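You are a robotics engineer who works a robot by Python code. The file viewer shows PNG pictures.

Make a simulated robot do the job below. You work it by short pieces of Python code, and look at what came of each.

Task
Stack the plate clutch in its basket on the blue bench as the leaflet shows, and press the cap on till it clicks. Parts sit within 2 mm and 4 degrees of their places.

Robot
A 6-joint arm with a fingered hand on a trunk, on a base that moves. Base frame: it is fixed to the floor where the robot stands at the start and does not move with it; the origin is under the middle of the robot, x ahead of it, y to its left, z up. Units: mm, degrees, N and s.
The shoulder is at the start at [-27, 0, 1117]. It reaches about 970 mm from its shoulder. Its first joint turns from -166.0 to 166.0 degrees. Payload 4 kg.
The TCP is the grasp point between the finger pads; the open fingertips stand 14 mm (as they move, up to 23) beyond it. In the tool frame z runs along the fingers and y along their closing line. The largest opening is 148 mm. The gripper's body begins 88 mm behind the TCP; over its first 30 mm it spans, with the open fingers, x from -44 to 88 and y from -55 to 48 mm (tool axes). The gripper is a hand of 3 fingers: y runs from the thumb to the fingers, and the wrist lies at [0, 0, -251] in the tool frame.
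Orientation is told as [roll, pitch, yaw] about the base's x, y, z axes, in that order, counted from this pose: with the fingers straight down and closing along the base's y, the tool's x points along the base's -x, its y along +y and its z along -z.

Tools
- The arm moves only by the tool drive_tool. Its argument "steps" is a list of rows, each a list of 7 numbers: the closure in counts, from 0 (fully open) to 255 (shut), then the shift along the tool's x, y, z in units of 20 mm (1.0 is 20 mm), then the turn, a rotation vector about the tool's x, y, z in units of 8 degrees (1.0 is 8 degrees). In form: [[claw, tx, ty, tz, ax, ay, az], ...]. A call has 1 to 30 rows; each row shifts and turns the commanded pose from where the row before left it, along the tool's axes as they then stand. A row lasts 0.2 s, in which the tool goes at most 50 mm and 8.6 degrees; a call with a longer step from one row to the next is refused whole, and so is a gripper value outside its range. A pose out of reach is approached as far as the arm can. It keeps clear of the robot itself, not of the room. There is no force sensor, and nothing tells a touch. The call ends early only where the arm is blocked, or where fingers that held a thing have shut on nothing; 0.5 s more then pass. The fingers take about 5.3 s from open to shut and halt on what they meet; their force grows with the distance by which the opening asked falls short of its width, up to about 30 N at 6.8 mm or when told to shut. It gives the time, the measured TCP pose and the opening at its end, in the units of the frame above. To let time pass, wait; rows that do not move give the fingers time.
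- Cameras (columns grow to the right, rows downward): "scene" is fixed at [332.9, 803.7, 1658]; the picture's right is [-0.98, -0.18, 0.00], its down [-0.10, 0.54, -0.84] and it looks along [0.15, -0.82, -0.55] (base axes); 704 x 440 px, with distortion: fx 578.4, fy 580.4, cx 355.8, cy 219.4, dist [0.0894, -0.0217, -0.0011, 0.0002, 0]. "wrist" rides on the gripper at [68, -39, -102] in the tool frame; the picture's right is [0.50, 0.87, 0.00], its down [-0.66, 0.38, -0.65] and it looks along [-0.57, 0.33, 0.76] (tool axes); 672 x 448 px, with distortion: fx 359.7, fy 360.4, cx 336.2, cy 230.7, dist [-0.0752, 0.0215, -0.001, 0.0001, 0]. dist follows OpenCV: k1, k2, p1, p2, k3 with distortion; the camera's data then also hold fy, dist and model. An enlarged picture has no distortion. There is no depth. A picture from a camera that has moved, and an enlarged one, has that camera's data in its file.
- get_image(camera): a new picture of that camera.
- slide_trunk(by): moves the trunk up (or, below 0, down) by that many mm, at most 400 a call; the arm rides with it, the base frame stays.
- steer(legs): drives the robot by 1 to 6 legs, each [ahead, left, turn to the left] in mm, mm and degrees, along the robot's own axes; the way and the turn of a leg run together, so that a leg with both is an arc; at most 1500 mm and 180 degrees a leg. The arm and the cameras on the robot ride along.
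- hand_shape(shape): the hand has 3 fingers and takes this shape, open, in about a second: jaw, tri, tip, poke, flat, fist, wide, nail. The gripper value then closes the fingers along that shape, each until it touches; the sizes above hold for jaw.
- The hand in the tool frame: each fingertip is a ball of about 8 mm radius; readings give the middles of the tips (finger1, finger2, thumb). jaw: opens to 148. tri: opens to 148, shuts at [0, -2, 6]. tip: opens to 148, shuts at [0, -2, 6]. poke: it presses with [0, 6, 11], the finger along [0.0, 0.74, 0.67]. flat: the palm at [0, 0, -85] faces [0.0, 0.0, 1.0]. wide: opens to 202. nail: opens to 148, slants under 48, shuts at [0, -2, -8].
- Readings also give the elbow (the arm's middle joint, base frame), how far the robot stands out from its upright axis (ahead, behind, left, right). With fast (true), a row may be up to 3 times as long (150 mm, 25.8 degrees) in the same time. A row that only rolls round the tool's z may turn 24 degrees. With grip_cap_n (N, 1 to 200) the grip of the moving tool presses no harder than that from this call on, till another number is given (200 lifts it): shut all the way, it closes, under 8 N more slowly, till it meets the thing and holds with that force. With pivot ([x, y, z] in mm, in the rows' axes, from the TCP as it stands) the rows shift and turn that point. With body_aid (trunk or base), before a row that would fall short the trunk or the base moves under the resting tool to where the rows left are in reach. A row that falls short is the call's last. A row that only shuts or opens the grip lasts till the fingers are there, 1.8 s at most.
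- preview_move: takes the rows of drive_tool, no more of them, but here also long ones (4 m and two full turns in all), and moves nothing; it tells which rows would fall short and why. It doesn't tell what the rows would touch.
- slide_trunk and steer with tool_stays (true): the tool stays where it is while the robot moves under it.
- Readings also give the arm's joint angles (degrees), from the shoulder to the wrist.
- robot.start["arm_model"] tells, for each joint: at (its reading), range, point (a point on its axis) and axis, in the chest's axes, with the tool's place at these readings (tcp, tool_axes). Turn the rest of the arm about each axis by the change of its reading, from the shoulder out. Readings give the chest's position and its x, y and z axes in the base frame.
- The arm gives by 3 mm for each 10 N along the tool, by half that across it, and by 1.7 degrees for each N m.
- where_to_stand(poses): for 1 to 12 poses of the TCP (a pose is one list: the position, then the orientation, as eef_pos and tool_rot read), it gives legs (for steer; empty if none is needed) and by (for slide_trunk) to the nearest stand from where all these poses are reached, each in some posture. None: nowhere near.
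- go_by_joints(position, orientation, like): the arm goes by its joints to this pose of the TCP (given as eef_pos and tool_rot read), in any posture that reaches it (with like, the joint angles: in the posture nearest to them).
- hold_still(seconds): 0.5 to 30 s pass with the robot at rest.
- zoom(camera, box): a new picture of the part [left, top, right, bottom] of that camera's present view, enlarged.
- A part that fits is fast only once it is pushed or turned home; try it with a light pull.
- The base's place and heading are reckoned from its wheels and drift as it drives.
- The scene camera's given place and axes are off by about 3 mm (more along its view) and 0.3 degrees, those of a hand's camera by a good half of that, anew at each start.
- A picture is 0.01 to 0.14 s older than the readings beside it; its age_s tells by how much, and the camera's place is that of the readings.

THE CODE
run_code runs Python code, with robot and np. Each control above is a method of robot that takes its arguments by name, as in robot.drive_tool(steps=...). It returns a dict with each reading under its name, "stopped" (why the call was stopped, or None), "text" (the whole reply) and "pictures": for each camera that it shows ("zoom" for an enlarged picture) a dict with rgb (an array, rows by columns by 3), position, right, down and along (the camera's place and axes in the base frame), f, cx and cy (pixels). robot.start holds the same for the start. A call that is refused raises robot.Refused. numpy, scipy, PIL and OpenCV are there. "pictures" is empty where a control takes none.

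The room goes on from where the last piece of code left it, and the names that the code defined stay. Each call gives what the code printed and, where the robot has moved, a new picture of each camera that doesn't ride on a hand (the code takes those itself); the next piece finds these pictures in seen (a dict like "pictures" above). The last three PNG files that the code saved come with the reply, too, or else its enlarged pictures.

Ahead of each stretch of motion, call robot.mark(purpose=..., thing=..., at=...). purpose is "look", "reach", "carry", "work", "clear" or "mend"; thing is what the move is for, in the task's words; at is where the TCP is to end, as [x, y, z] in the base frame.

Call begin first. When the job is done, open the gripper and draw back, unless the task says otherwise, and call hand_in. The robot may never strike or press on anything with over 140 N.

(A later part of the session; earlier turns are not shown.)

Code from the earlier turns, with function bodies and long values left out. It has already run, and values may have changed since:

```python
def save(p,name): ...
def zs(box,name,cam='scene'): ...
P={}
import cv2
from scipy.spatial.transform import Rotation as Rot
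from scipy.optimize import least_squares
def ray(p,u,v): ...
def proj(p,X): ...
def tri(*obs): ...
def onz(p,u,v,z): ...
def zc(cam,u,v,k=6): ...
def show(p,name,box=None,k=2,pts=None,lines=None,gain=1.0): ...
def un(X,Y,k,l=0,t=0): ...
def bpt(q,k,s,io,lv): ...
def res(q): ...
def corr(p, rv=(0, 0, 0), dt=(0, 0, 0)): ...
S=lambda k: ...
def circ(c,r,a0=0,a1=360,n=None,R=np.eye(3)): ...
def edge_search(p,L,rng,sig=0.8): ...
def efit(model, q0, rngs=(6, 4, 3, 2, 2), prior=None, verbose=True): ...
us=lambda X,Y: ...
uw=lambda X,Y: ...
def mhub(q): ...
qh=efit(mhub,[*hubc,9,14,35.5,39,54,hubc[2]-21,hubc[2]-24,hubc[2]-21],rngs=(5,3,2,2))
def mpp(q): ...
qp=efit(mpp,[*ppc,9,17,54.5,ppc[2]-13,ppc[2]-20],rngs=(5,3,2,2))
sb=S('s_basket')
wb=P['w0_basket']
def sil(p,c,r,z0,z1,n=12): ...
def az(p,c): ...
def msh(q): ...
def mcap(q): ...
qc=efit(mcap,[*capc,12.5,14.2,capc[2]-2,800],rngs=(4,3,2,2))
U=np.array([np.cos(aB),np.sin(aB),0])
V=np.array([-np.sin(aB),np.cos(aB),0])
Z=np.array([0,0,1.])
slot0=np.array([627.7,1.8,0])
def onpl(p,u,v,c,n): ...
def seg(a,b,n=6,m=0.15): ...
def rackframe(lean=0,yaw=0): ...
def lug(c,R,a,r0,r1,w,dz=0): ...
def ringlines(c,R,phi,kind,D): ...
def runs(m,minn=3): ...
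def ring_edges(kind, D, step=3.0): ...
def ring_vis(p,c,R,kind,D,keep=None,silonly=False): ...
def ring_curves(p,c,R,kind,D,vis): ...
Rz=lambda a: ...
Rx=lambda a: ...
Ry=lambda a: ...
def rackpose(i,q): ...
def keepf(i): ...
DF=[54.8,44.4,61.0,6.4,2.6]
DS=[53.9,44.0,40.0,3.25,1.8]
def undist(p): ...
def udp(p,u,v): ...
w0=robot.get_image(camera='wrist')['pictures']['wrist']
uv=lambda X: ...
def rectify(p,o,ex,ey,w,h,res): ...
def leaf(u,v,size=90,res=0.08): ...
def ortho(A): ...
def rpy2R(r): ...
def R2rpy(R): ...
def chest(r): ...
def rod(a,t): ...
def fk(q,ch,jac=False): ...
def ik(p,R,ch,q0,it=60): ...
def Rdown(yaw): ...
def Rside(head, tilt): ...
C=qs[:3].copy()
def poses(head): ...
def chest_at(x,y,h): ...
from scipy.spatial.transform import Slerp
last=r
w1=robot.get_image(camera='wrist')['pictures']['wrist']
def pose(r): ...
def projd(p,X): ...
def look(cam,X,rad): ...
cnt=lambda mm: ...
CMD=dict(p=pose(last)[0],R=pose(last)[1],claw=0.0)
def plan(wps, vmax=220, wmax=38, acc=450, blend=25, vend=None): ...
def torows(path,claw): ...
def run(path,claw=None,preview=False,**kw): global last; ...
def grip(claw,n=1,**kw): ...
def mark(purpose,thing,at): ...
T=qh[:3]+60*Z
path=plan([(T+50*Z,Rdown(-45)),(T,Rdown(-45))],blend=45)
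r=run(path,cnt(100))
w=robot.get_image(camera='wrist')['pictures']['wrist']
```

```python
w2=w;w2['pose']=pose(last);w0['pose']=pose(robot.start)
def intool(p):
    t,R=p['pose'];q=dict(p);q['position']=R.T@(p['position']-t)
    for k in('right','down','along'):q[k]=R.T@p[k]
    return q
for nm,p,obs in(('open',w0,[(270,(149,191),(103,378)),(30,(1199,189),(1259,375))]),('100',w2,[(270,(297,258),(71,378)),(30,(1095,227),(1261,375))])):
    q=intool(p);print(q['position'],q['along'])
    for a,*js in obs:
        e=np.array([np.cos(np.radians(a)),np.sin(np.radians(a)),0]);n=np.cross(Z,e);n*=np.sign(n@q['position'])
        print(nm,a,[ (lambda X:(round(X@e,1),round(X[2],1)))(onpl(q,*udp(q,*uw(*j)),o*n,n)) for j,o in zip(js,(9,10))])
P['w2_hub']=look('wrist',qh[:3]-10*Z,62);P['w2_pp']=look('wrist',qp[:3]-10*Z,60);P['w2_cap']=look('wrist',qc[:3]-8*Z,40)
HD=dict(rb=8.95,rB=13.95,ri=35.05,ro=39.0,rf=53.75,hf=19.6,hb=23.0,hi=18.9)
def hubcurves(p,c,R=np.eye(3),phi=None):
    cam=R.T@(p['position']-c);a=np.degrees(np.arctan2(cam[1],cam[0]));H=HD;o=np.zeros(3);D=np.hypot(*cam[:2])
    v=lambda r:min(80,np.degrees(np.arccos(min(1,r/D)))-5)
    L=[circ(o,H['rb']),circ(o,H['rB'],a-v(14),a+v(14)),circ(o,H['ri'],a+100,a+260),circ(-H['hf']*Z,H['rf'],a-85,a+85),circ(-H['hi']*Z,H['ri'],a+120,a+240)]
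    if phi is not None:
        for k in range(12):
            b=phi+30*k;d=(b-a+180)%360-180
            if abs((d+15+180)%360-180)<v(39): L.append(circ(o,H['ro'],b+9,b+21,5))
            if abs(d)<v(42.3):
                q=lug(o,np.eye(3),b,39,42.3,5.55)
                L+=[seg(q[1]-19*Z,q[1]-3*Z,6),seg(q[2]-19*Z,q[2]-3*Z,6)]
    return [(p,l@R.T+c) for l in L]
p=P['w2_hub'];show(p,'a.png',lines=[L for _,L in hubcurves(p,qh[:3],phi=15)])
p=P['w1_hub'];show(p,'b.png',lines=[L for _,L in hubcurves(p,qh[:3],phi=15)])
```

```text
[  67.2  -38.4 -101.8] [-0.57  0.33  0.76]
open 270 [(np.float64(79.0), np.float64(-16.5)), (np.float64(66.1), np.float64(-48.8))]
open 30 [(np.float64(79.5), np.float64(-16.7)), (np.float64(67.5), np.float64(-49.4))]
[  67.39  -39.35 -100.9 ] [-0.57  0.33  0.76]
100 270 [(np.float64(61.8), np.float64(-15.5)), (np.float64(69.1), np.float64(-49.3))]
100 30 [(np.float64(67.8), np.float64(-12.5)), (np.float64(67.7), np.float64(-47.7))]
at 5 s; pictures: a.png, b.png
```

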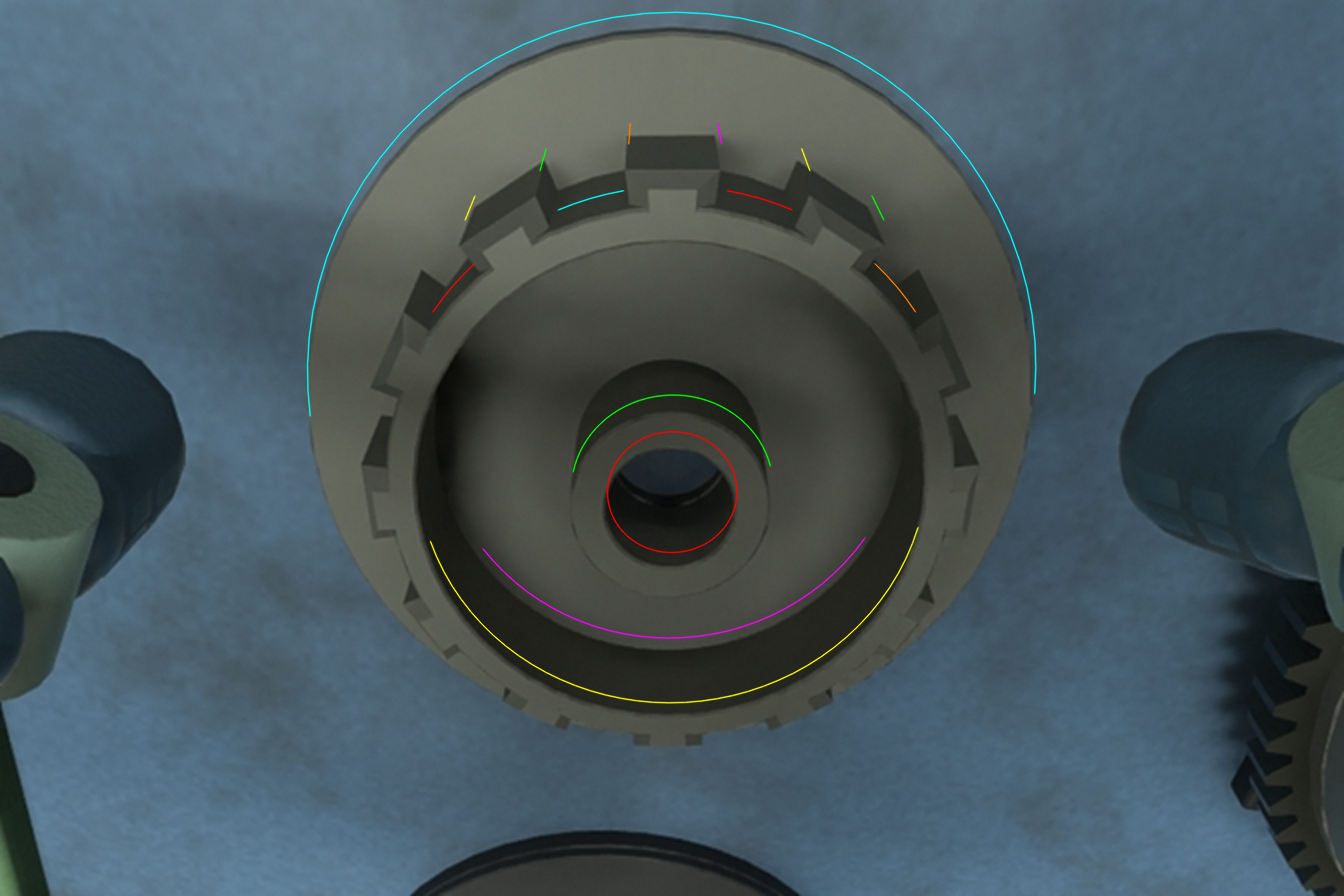

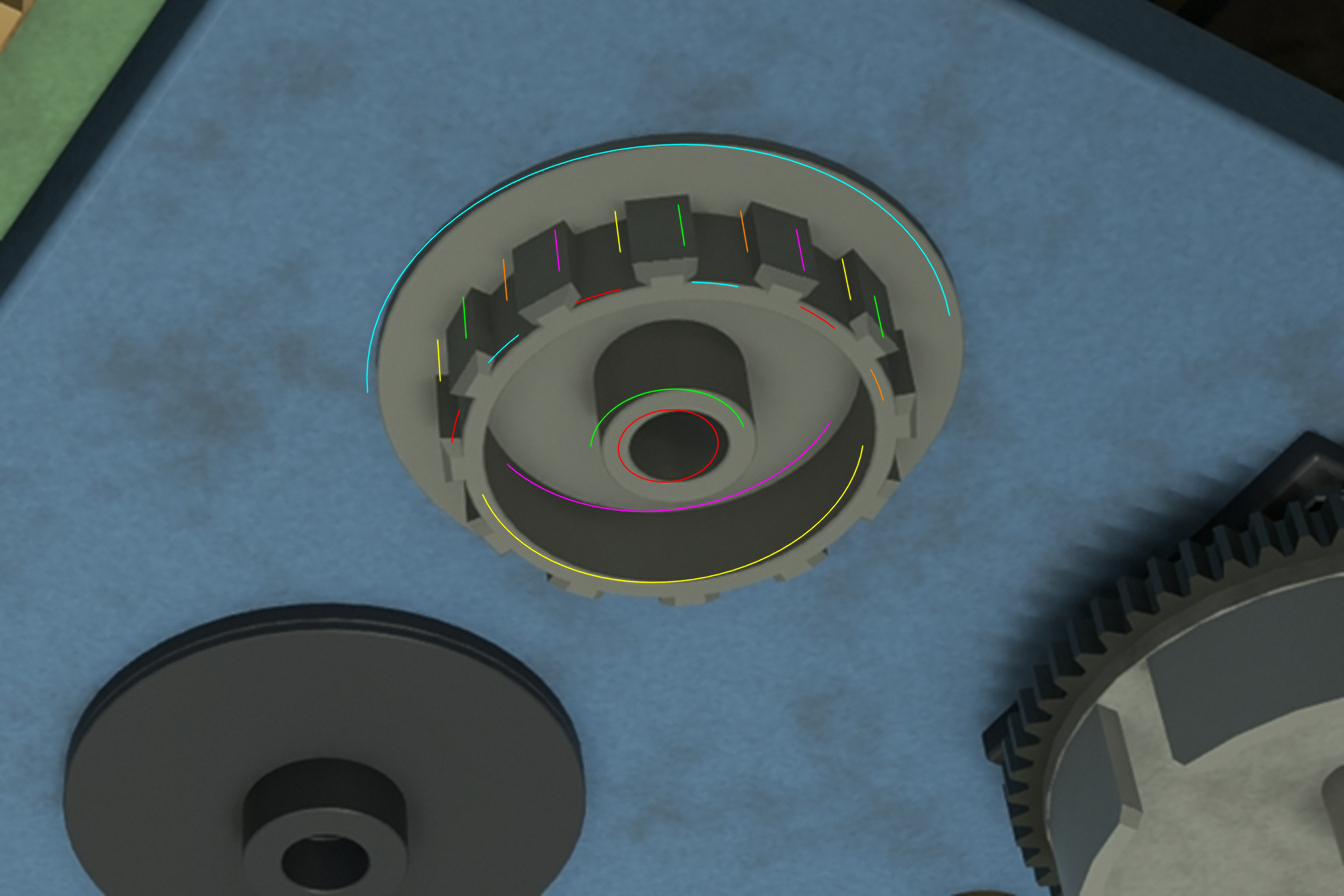

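```python
p=P['w2_hub']
q=efit(lambda q:hubcurves(p,q[:3],Rz(q[3]),None),[qh[0]+2.2,qh[1]-1,qh[2],0],rngs=(6,4,2,2),prior=[9,9,9,1])
def frozen(fn,c,R):
    # curves as seen at the first guess, in the part's own frame
    return [(p,(L-c)@R) for p,L in fn]
def rv(v): return Rot.from_rotvec(np.radians(v)).as_matrix()
def fitpose(curves,c,R,prior=(5,5,5,3,3,3),rngs=(5,3,2,1.5),verbose=False):
    F=frozen(curves,c,R)
    q=efit(lambda q:[(p,L@(rv(q[3:])@R).T+c+q[:3]) for p,L in F],np.zeros(6),rngs=rngs,prior=prior,verbose=verbose)
    return c+q[:3],rv(q[3:])@R
c,R=fitpose(hubcurves(p,q[:3],phi=15),q[:3],np.eye(3),verbose=True);print(c,np.degrees(Rot.from_matrix(R).as_rotvec()))
hub2=c.copy()
show(p,'a.png',lines=[L for _,L in hubcurves(p,c,R,phi=15)])
# fingertips as reported, drawn into both cameras
def ballcurve(p,c,r=8):
    d=c-p['position'];d/=np.linalg.norm(d);a=np.cross(d,p['down']);a/=np.linalg.norm(a);return circ(c,r,R=np.stack([a,np.cross(d,a),d],1))
def tips(r): t,R=pose(r);return np.array(r['fingertips'])@R.T+t
pu=undist(w2);show(pu,'b.png',lines=[ballcurve(pu,t) for t in tips(last)])
ps=S('s2_hand');show(ps,'c.png',lines=[ballcurve(ps,t) for t in tips(last)])
```

```text
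fit [ 539.82 -338.61  823.43    0.  ] n 243 med 0.24 inl 0.91
fit [-0.28  0.08  0.62  0.15  0.29 -0.03] n 296 med 0.25 inl 0.91
[ 539.54 -338.53  824.05] [ 0.15  0.29 -0.03]
at 5 s; pictures: a.png, b.png, c.png
```

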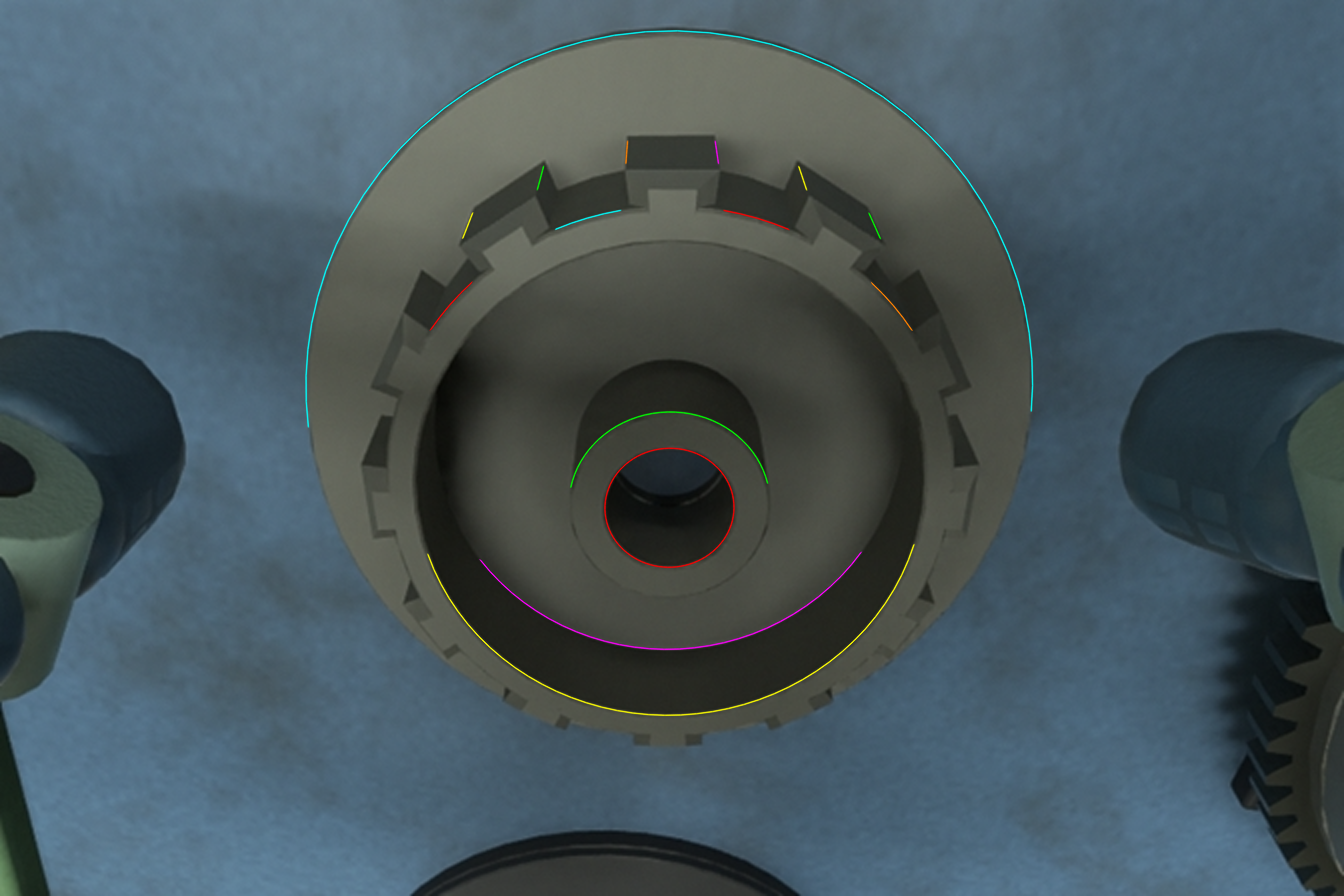

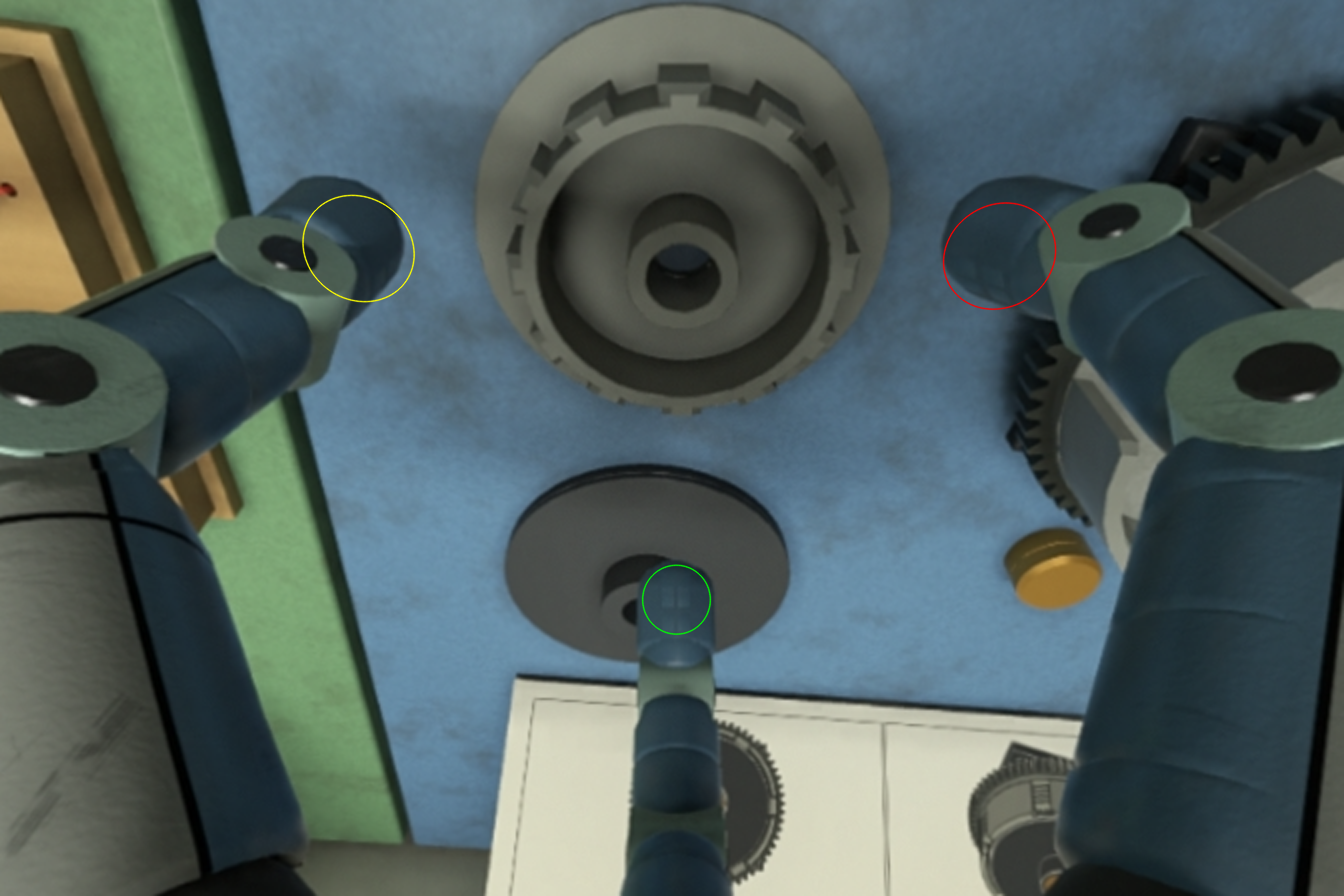

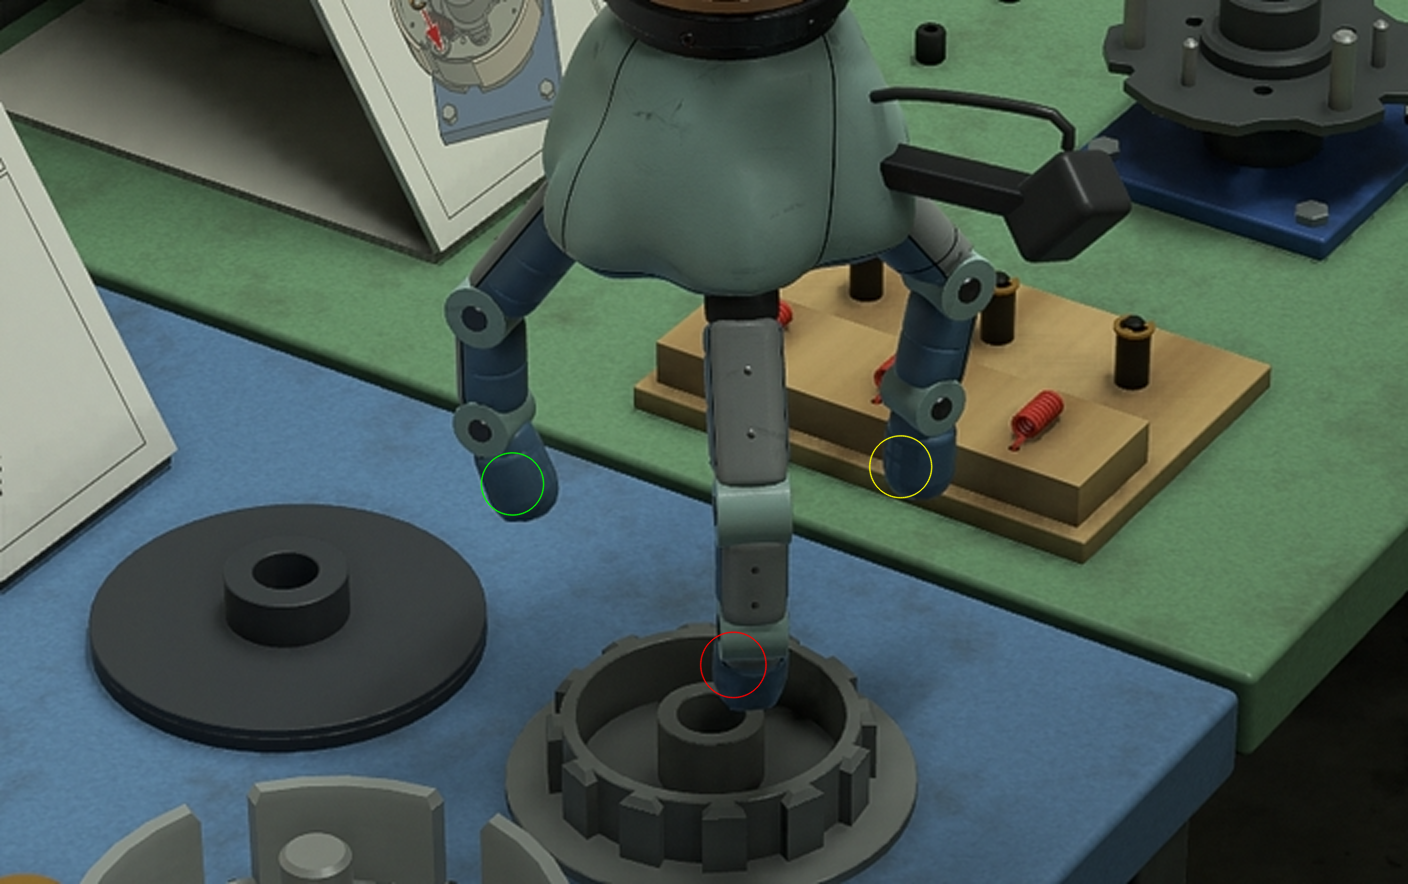

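```python
for k in('w1_hub','w2_hub'): q=intool(P[k]);print(q['position'],np.round(q['along'],4).tolist(),np.round(q['right'],4).tolist())
q=intool(w0);print(np.round(q['along'],4).tolist(),np.round(q['right'],4).tolist())
MP=np.array([67.55,-39.0,-101.6]);_a=np.radians(40.85);_r=np.array([.5,np.sqrt(.75),0]);_l=np.array([-np.sin(_a)*np.sqrt(.75),np.sin(_a)*.5,np.cos(_a)]);MR=np.stack([_r,np.cross(_l,_r),_l],1)
def campose(p=None):
    if p is None: p=robot.get_image(camera='wrist')['pictures']['wrist']
    R=ortho(np.stack([p['right'],p['down'],p['along']],1))@MR.T;return p['position']-R@MP,R
def rvec(R): return np.degrees(Rot.from_matrix(R).as_rotvec())
LOG=[]
def sync(set_=True):
    a,A=pose(last);b,B=campose();LOG.append((CMD['p'].copy(),CMD['R'].copy(),a,A,b,B))
    print('cam-based pose',b,'vs cmd',b-CMD['p'],rvec(B@CMD['R'].T),'vs reading',b-a,rvec(B@A.T))
    if set_: CMD.update(p=(a+b)/2,R=ortho(A+B))
sync()
T=np.array([541.2,-339.0,823.3])
run(plan([(T+20*Z,Rdown(-45),120),(T,Rdown(-45),60)],blend=10),cnt(97));sync(False)
grip(255,1,grip_cap_n=25);sync(False)
P['w3_hub']=look('wrist',T-10*Z,62);show(P['w3_hub'],'a.png')
P['s3']=look('scene',T+10*Z,80);show(P['s3'],'b.png',gain=1.3)
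```

```text
[  68.4   -39.77 -102.97] [-0.5659, 0.3263, 0.7573] [0.4998, 0.8661, 0.0004]
[  67.39  -39.35 -100.9 ] [-0.5679, 0.3259, 0.7559] [0.4994, 0.8664, 0.0017]
[-0.5672, 0.3263, 0.7563] [0.4993, 0.8664, 0.0006]
cam-based pose [ 537.   -340.21  882.67] vs cmd [-0.84 -2.53 -0.46] [-0.04  0.19 -0.04] vs reading [-0.1  -0.61 -0.63] [-0.11 -0.02 -0.04]
rows 5 t 6.3 pos [ 542.6 -338.3  824.9] err [1.4 0.7 1.6] rot err [0.   0.14 0.  ] open 97.1 [[49.3, 28.2, 5.9], [-49.0, 28.4, 6.1], [0.1, -56.1, 5.5]]
cam-based pose [ 543.45 -338.02  825.21] vs cmd [2.25 0.98 1.91] [-0.03 -0.    0.02] vs reading [0.85 0.28 0.31] [-0.03 -0.14  0.02]
rows 1 t 7.8 pos [ 542.2 -338.4  824. ] err [1.  0.6 0.7] rot err [0.   0.14 0.  ] open 78.2 [[40.6, 24.1, 5.5], [-41.6, 23.9, 6.1], [-0.3, -47.0, 5.8]]
cam-based pose [ 541.64 -339.38  823.21] vs cmd [ 0.44 -0.38 -0.09] [-0.12  0.1  -0.06] vs reading [-0.56 -0.98 -0.79] [-0.12 -0.04 -0.06]
at 8 s; pictures: scene, a.png, b.png
```

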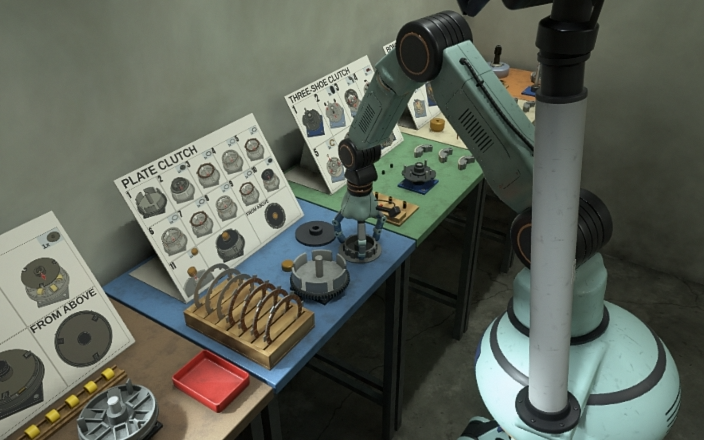

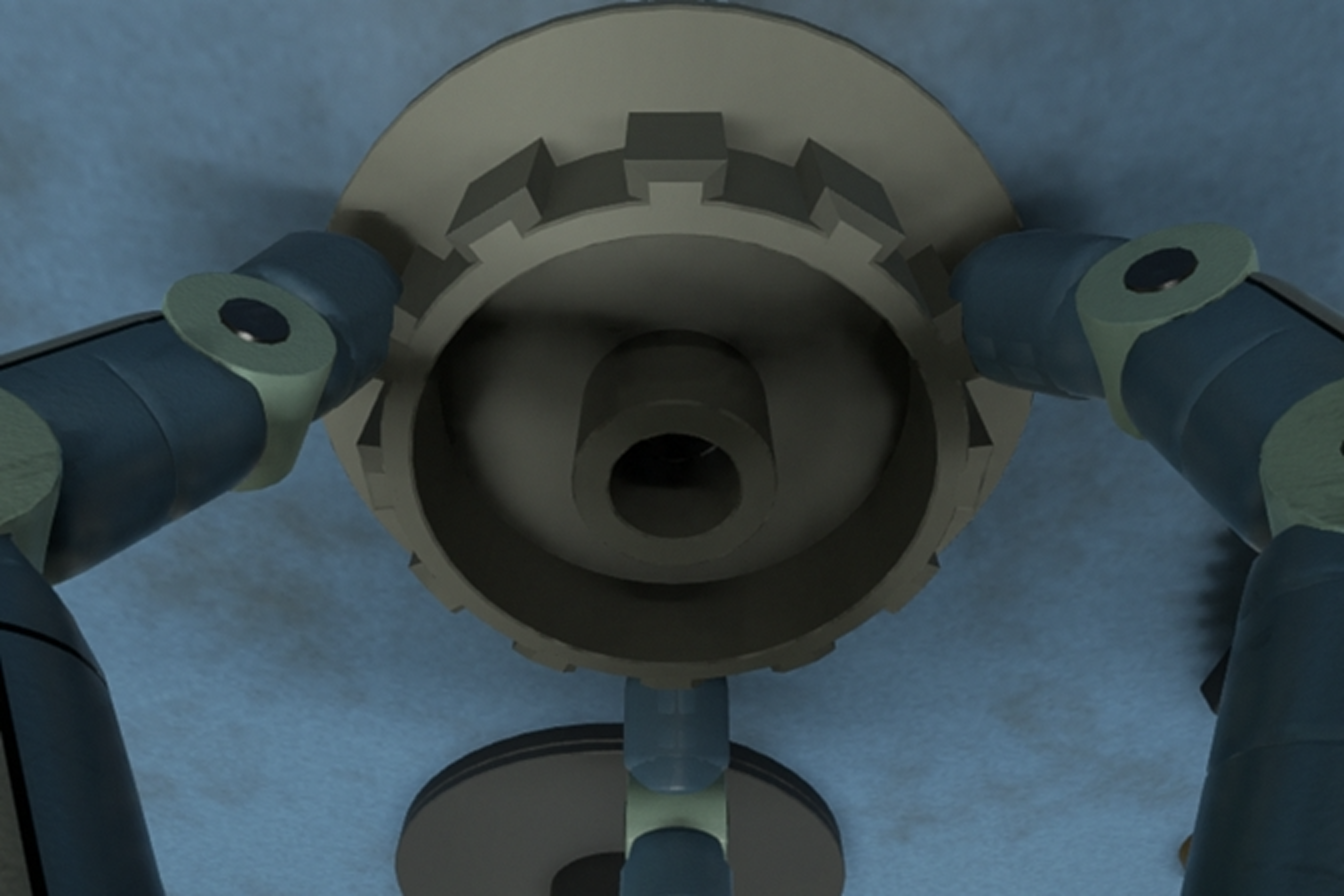

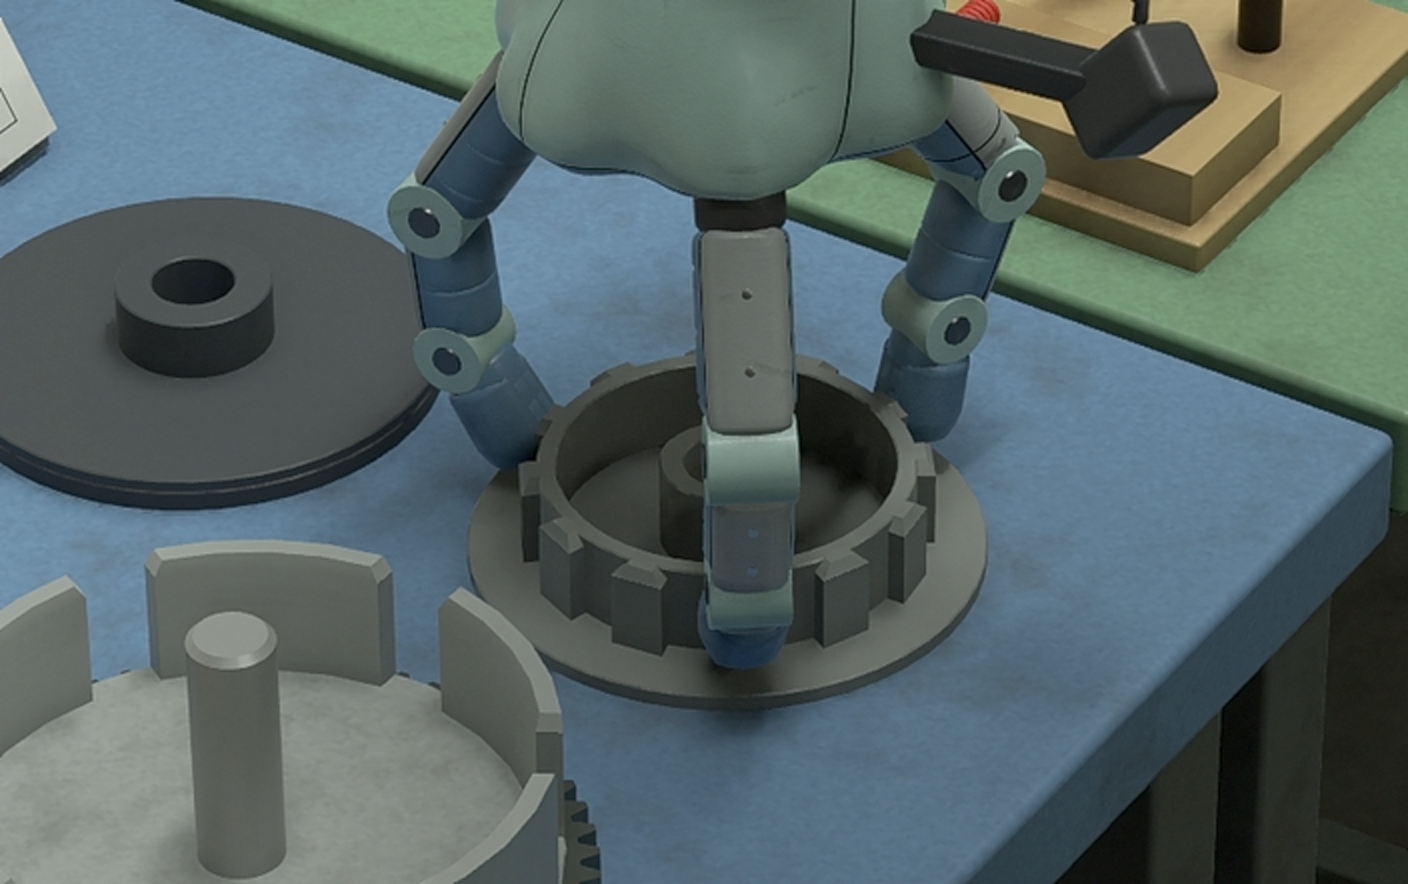

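```python
OFF=np.array([3.4,-1.3,0.3]);Cb=C+OFF
mark('carry','hub',[Cb[0],Cb[1],860])
T=np.array([Cb[0],Cb[1],913.]);a=CMD['p']
run(plan([(a+60*Z,Rdown(-45)),(np.r_[a[:2]+0.25*(T-a)[:2],925],Rdown(-55)),(T+12*Z,Rdown(-82.5)),(T,Rdown(-82.5),60)],blend=22));sync(False)
P['w4']=look('wrist',T-35*Z,85);show(P['w4'],'a.png',gain=1.3)
P['s4']=look('scene',T-45*Z,80);show(P['s4'],'b.png',gain=1.3)
```

```text
rows 10 t 10.3 pos [ 608.9 -188.1  913.1] err [1.3  1.36 0.1 ] rot err [-0.07 -0.21  0.1 ] open 78.1 [[40.6, 24.1, 5.5], [-39.9, 23.2, 6.4], [-0.3, -47.0, 5.8]]
cam-based pose [ 608.02 -188.22  912.46] vs cmd [ 0.42  1.24 -0.54] [ 0.09 -0.19  0.  ] vs reading [-0.88 -0.12 -0.64] [ 0.16  0.02 -0.1 ]
at 10 s; pictures: scene, a.png, b.png
```

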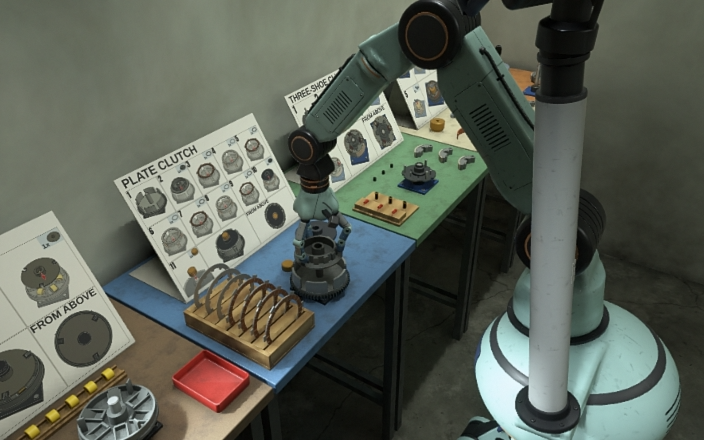

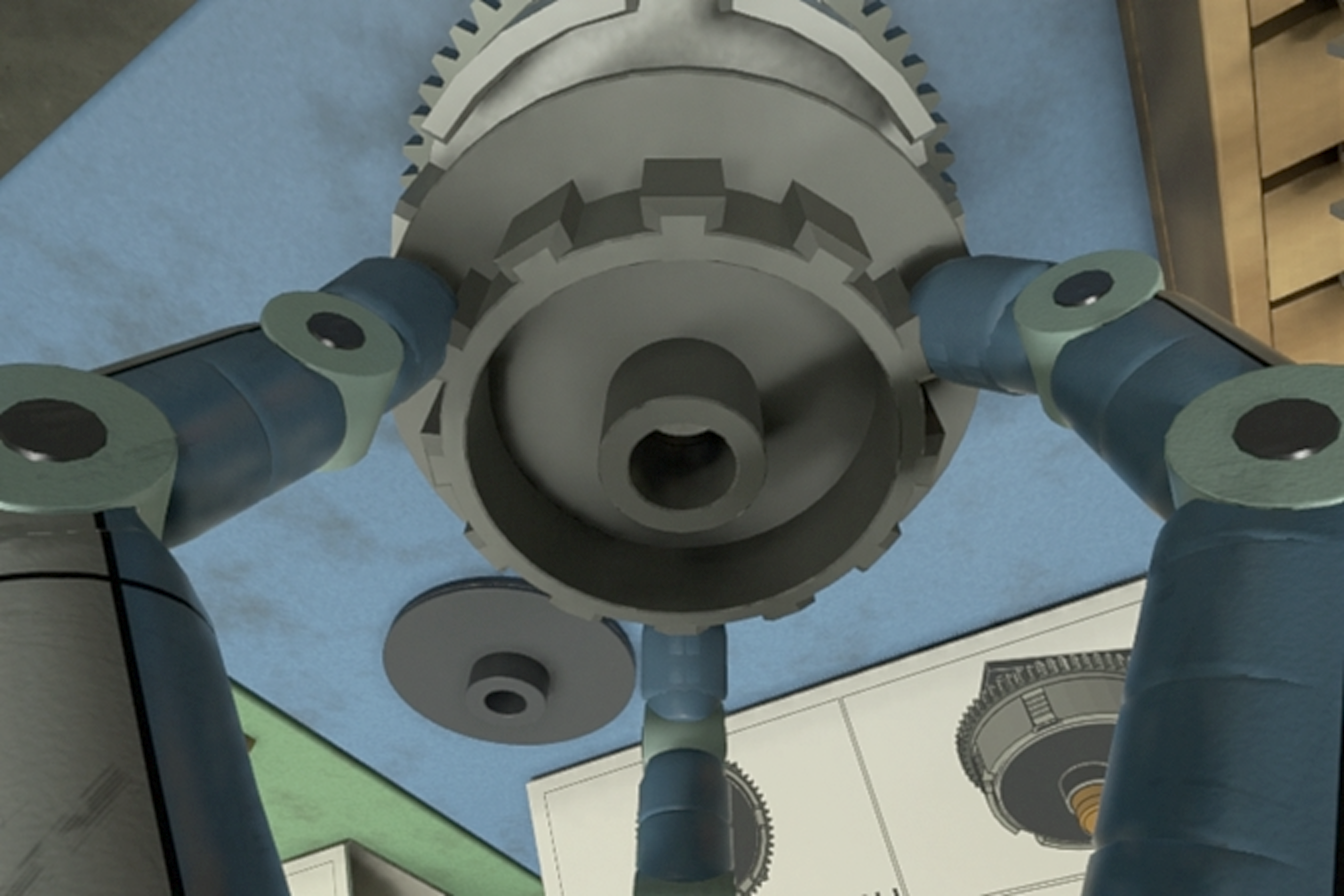

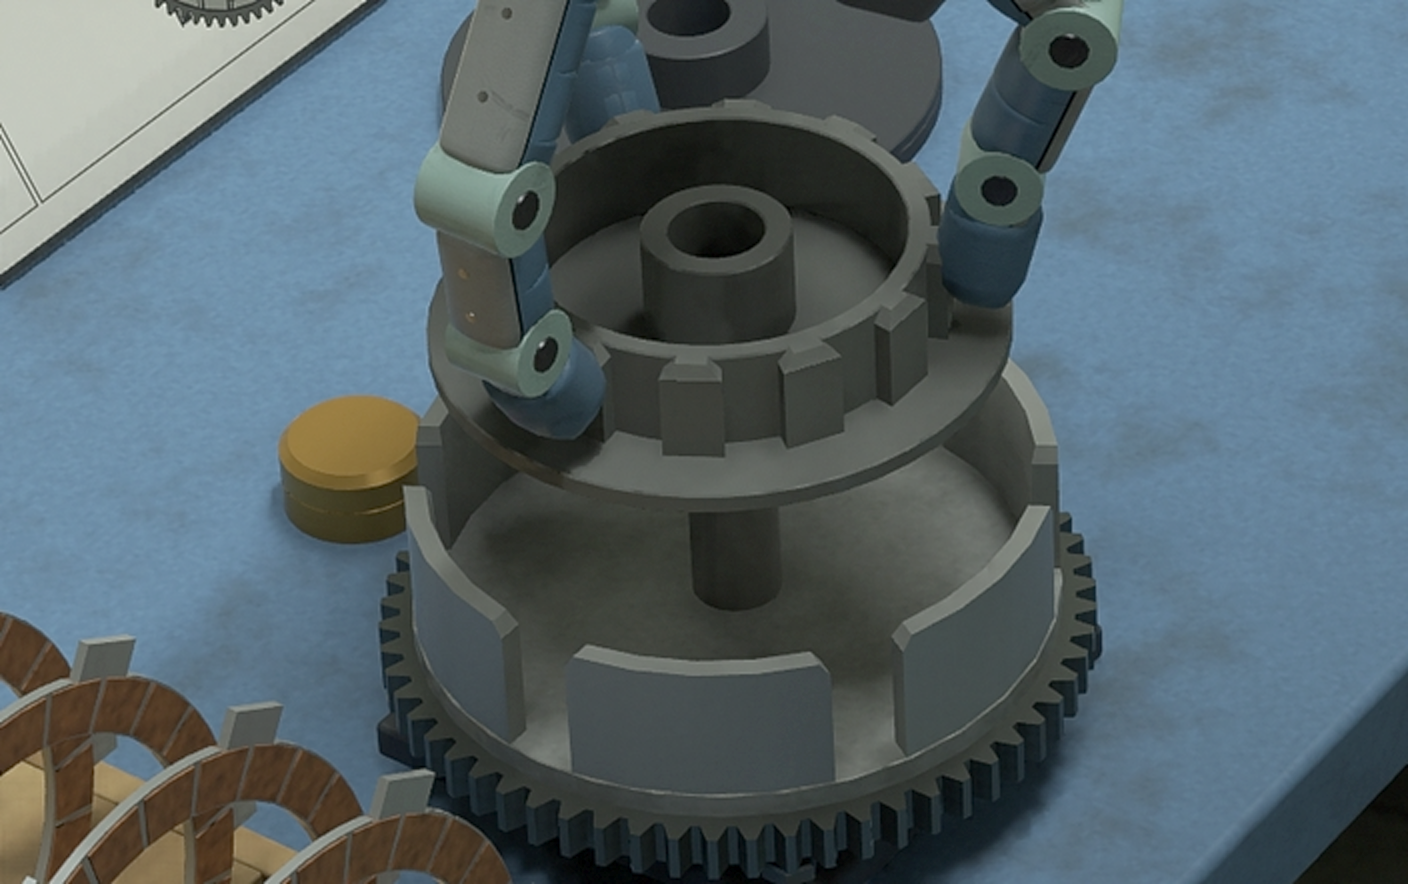

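```python
BD=dict(Ri=56.5,Ro=60.9,H=28.0,ch=3.1,w=7.25,cw=1.9)
B0=np.array([C[0],C[1],857.7]);PHB=7.45
def wallpts(k,R,w,nf=4):
    a0=np.radians(60*k)+np.arcsin(w/R);a1=np.radians(60*k+60)-np.arcsin(w/R);a=np.linspace(a0,a1,nf+1);return np.stack([R*np.cos(a),R*np.sin(a),0*a],1)
def basket_edges(D=None):
    D=D or BD;E=[]
    for k in range(6):
        T_={};
        for io,R in(('i',D['Ri']),('o',D['Ro'])):
            v=wallpts(k,R,D['w']);t=v.copy()
            for e,n in((0,1),(-1,-2)): t[e]=v[e]+(v[n]-v[e])/np.linalg.norm(v[n]-v[e])*D['cw']
            T_[io]=(v,t)
            for j in range(len(v)-1):
                E.append(seg(t[j],t[j+1],5,.12))
                if io=='i': E.append(seg(v[j],v[j+1],4,.15)-D['H']*Z)
            for e in(0,-1): E.append(seg(v[e]-D['ch']*Z,v[e]-D['H']*Z,8,.08))
        for e in(0,-1):
            E.append(seg(T_['i'][1][e],T_['o'][1][e],4,.25));E.append(seg(T_['i'][0][e],T_['o'][0][e],4,.25)-D['ch']*Z);E.append(seg(T_['i'][0][e],T_['o'][0][e],4,.25)-D['H']*Z)
    return E
def sd_basket(X):
    Y=(X-B0)@Rz(PHB);r=np.hypot(Y[...,0],Y[...,1]);a=(np.arctan2(Y[...,1],Y[...,0])+np.pi/6)%(np.pi/3)-np.pi/6;t=np.abs(r*np.sin(a));z=Y[...,2];D=BD
    cham=((D['w']-t)*D['ch']+(z+D['ch'])*D['cw'])/np.hypot(D['ch'],D['cw'])
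    wall=np.maximum.reduce([D['Ri']-0.15-r,r-D['Ro']+0.15,z,D['w']-t,cham])
    return np.minimum.reduce([wall,np.maximum(z+D['H'],r-61),np.maximum(r-8.45,z-23.1)])
def sd_hub(X,c,R):
    Y=(X-c)@R;r=np.hypot(Y[...,0],Y[...,1]);a=(np.arctan2(Y[...,1],Y[...,0])+np.pi/12)%(np.pi/6)-np.pi/12;t=np.abs(r*np.sin(a));e=r*np.cos(a);z=Y[...,2]
    zz=np.maximum(z,-23-z)
    sp_=np.maximum.reduce([t-5.55,e-42.3,37-e,zz,((t-5.55)*3+(z+3)*2.7)/4.04,((e-42.3)*3+(z+3)*1.4)/3.3])
    return np.minimum.reduce([sp_,np.maximum.reduce([r-39,35-r,zz]),np.maximum.reduce([r-14,9-r,zz]),np.maximum.reduce([r-53.8,9-r,z+19.2,-23-z])])
def sd_ring(X,c,R,kind):
    ro,ri,rt,w,th=DF if kind=='f' else DS;Y=(X-c)@R;r=np.hypot(Y[...,0],Y[...,1]);h=np.pi/(6 if kind=='f' else 12)
    a=(np.arctan2(Y[...,1],Y[...,0])+h)%(2*h)-h;t=np.abs(r*np.sin(a));e=r*np.cos(a);z=np.abs(Y[...,2])-th/2
    l=np.maximum.reduce([t-w,e-rt,50-e]) if kind=='f' else np.maximum.reduce([t-w,rt-e,e-50])
    return np.maximum(z,np.minimum(l,np.maximum(r-ro,ri-r)))
def sd_caps(X,caps):
    o=[]
    for a,b,r in caps:
        t=np.clip((X-a)@(b-a)/((b-a)@(b-a)),0,1);o.append(np.linalg.norm(X-a-t[...,None]*(b-a),axis=-1)-r)
    return np.minimum.reduce(o)
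def visible(p,Ls,sd,eps=0.35):
    o=[];s=np.r_[np.arange(1.5,30,0.7),np.arange(30,150,1.5)]
    for L in Ls:
        d=p['position']-L;D=np.linalg.norm(d,axis=1,keepdims=True);X=L[:,None]+np.minimum(s[None,:],D-5)[...,None]*(d/D)[:,None]
        m=sd(X).min(1)>-eps;o+=[(p,L[i:j]) for i,j in runs(m)]
    return o
def basket_world(shaft=True):
    L=[l@Rz(PHB).T+B0 for l in basket_edges()]
    if shaft: L+=[circ([C[0],C[1],880.83],6.95,n=40)]
    return L
def movecam(p,c0,c1,R):
    # the scene point c0 was found at c1 turned by R: move the camera so that it lies at c0
    q=dict(p);q['position']=R.T@(p['position']-c1)+c0
    for k in('right','down','along'):q[k]=R.T@p[k]
    return q
def register(p,sd,extra=(),off=None,rngs=(8,5,3,2,1.5),prior=(3,3,3,.15,.15,.3),shaft=True):
    p=movecam(p,B0,B0+(OFF if off is None else off),np.eye(3))
    for rg in(rngs[:2],rngs[2:]):
        cv=visible(p,basket_world(shaft)+list(extra),sd);c,R=fitpose(cv,B0,np.eye(3),prior=prior,rngs=rg,verbose=rg[-1]<2);p=movecam(p,B0,c,R)
    return p,[L for _,L in cv]
# refine the basket's own sizes in the three clean views
wb1,_=register(P['w1_basket'],sd_basket,off=np.array([0,1.5,0]))
E0=basket_edges();idx=[]
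for p in(sb,wb,wb1):
    for i,L in enumerate(E0):
        v=visible(p,[L@Rz(PHB).T+B0],sd_basket)
        if len(v)==1 and len(v[0][1])==len(L): idx.append((p,i))
def mb(q):
    E=basket_edges(dict(zip(BD,q[4:])));return [(p,E[i]@Rz(q[3]).T+q[:3]) for p,i in idx]
q=efit(mb,[*B0,PHB,*BD.values()],rngs=(3,2,1.5));show(wb,'a.png',lines=[L for p,L in mb(q) if p is wb]);show(sb,'b.png',[130,20,580,420],3,lines=[L for p,L in mb(q) if p is sb])
```

```text
fit [-0.06 -0.03  0.05  0.01 -0.    0.01] n 540 med 0.24 inl 0.84
fit [ 604.15 -188.18  857.68    7.43   56.75   61.03   28.76    3.1     7.19    1.99] n 1381 med 0.25 inl 0.81
at 10 s; pictures: a.png, b.png
```

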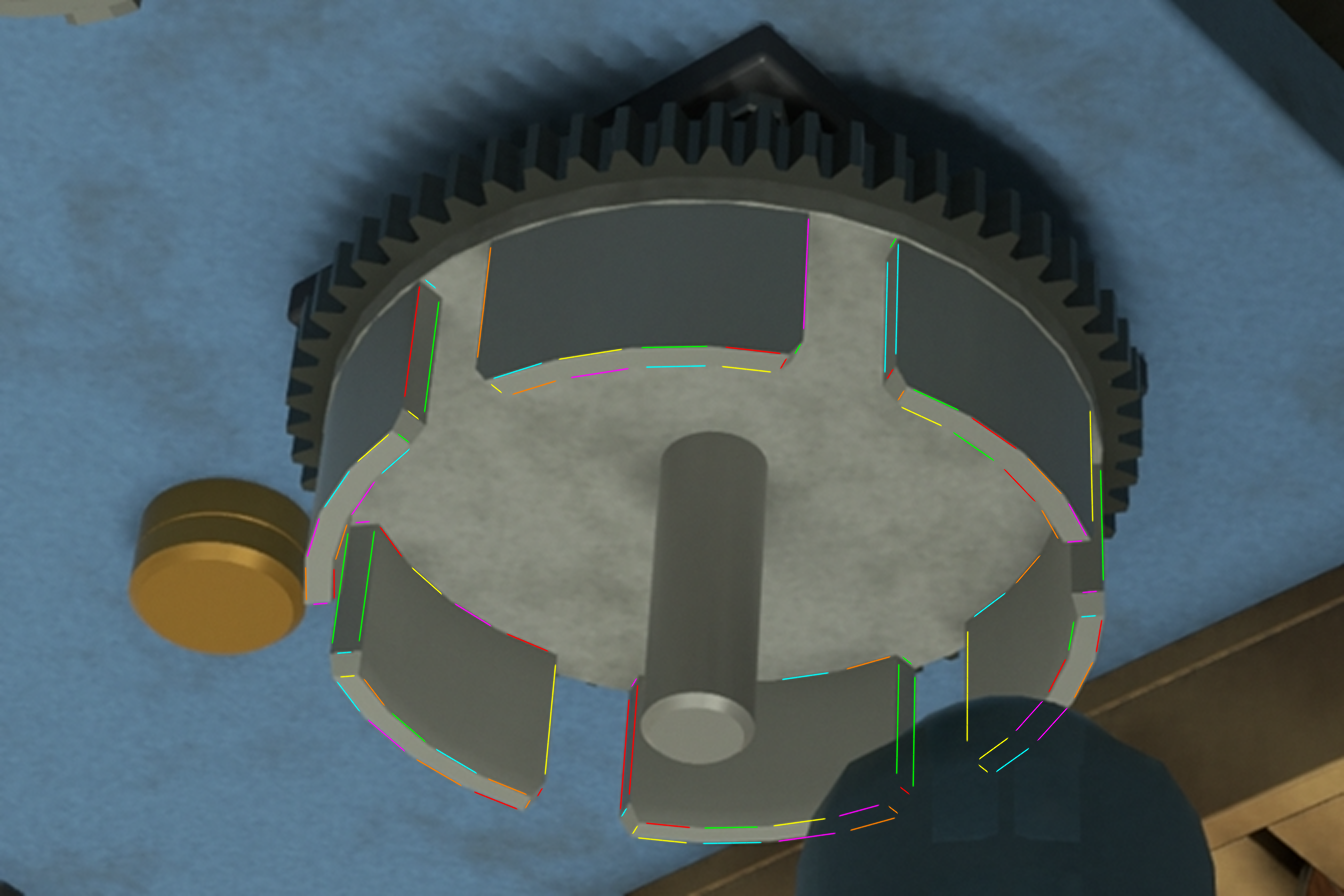

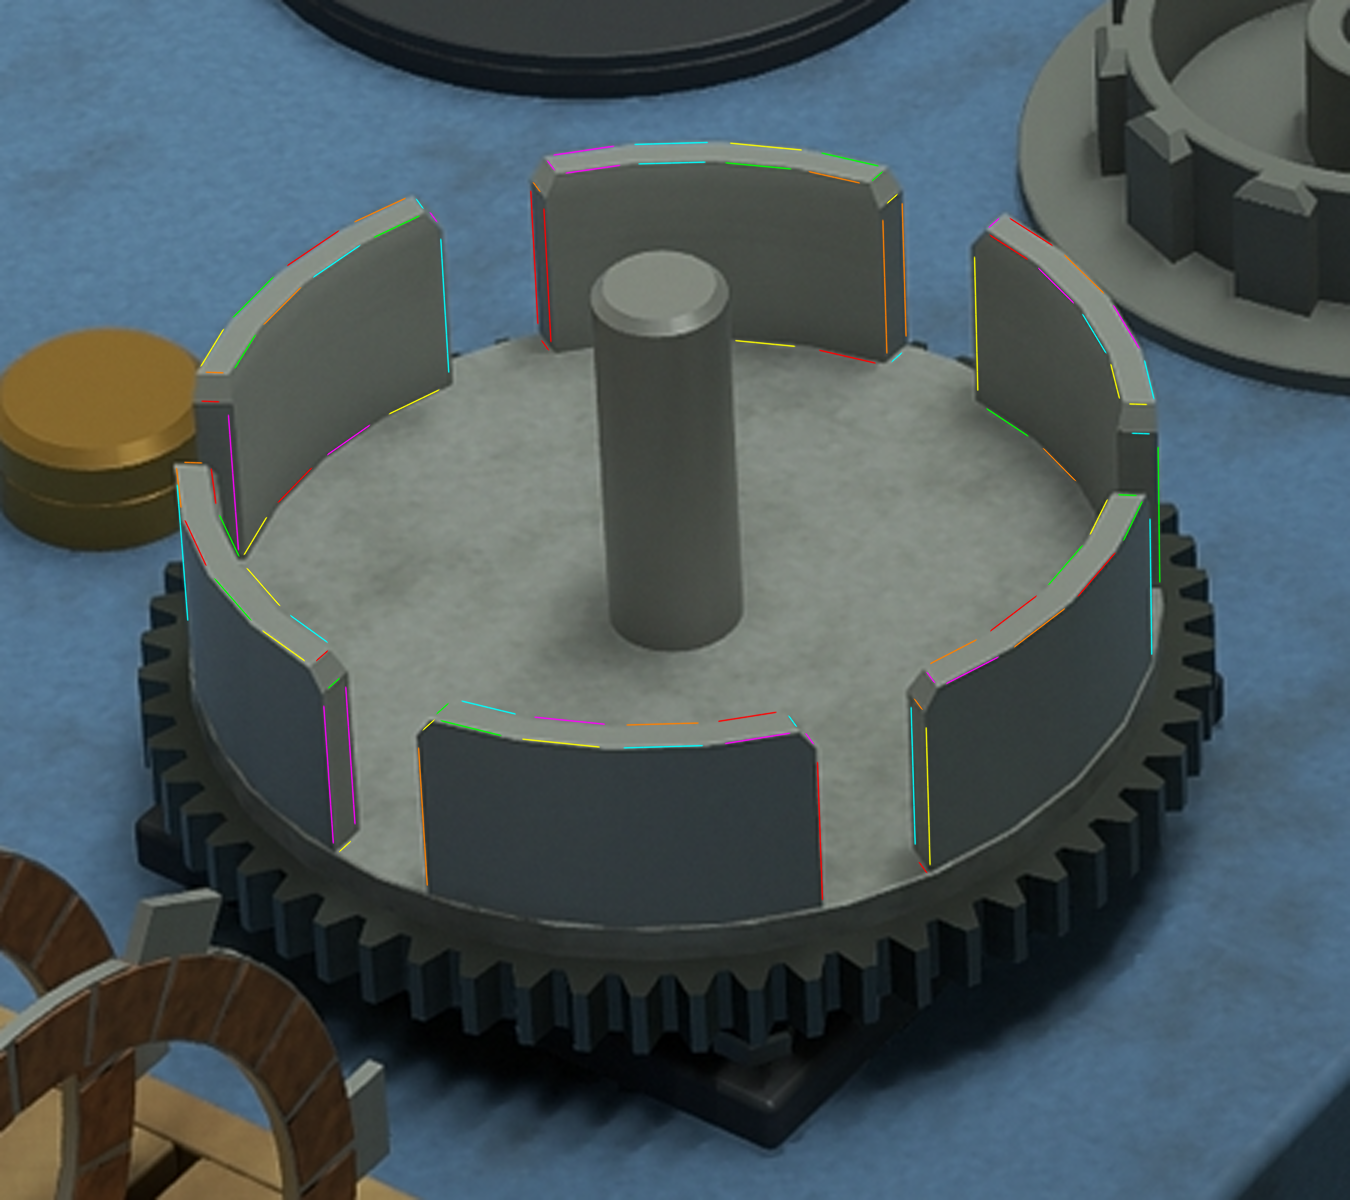

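```python
BD.update(Ri=56.7,Ro=61.0,H=28.4,w=7.2,cw=2.0)
def fingercaps(t,R,tp,rad=9.5):
    caps=[]
    for i,a in enumerate((30,150,270)):
        e=np.array([np.cos(np.radians(a)),np.sin(np.radians(a)),0]);rt=tp[i]@e;zt=6.0;b=np.array([38,-84.]);l=np.array([44.5,34,21.5])
        def pts(x):
            an=np.radians([x[0],x[0]-x[1],x[0]-1.7*x[1] if i<2 else -12]);return np.vstack([b,b+np.cumsum(l[:,None]*np.c_[np.sin(an),np.cos(an)],0)])
        J=pts(least_squares(lambda x:pts(x)[-1]-[rt,zt],[20,35]).x);J=(J[:,:1]*e+J[:,1:]*Z)@R.T+t
        caps+=[(J[k],J[k+1],rad+(1.5 if k<2 else 0)) for k in range(3)]
    return caps
def hand(rad=10.5): return fingercaps(CMD['p']-OFF,CMD['R'],np.array(last['fingertips']),rad)
c=CMD['p']-OFF;R=Rz(7.5);caps=hand()
sd=lambda X:np.minimum.reduce([sd_basket(X),sd_hub(X,c,R),sd_caps(X,caps)])
sdm=lambda X:np.minimum.reduce([sd_basket(X),sd_hub(X,c,R)-1.5,sd_caps(X,caps)])
ps,Ls=register(S('s4'),sdm,off=np.zeros(3),prior=(1,1,1,.01,.01,.01));print(ps['position']-S('s4')['position'])
pw,Lw=register(P['w4'],sdm,off=OFF+np.array([-1,1.3,0]))
print('wrist cam shift',pw['position']-P['w4']['position'])
def hubvis(p): return visible(p,[L for _,L in hubcurves(p,c,R,0)],sd)
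for nm,pp_ in(('scene',[ps]),('wrist',[pw]),('both',[ps,pw])):
    c1,R1=fitpose(sum([hubvis(p) for p in pp_],[]),c,R,rngs=(7,4,3,2,1.5),verbose=True);print(nm,c1-B0,rvec(R1),'bottom',c1-23*R1[:,2]-B0)
c,R=c1,R1
show(pw,'a.png',lines=Lw+[L for _,L in hubvis(pw)],gain=1.3);show(ps,'b.png',lines=Ls+[L for _,L in hubvis(ps)],gain=1.3)
```

```text
fit [-0.03  0.15  0.12  0.   -0.   -0.  ] n 303 med 0.25 inl 0.88
[-3.19 -2.18 -2.73]
fit [ 0.01  0.05  0.74  0.   -0.01 -0.03] n 131 med 0.25 inl 0.80
wrist cam shift [-1.95  3.14 -2.74]
fit [ 0.66 -0.6  -1.25  0.24 -0.23 -0.  ] n 273 med 0.24 inl 0.89
scene [ 0.66 -0.6  53.75] [ 0.22 -0.25  7.5 ] bottom [ 0.75 -0.5  30.75]
fit [ 0.43  1.72  0.05 -1.06 -0.15 -0.35] n 283 med 0.24 inl 0.86
wrist [ 0.43  1.72 55.05] [-1.07 -0.08  7.15] bottom [ 0.48  1.29 32.05]
fit [ 0.08  1.92  0.62  0.31 -0.21 -0.  ] n 545 med 0.25 inl 0.81
both [ 0.08  1.92 55.62] [ 0.3  -0.23  7.5 ] bottom [ 0.17  2.05 32.62]
at 10 s; pictures: a.png, b.png
```

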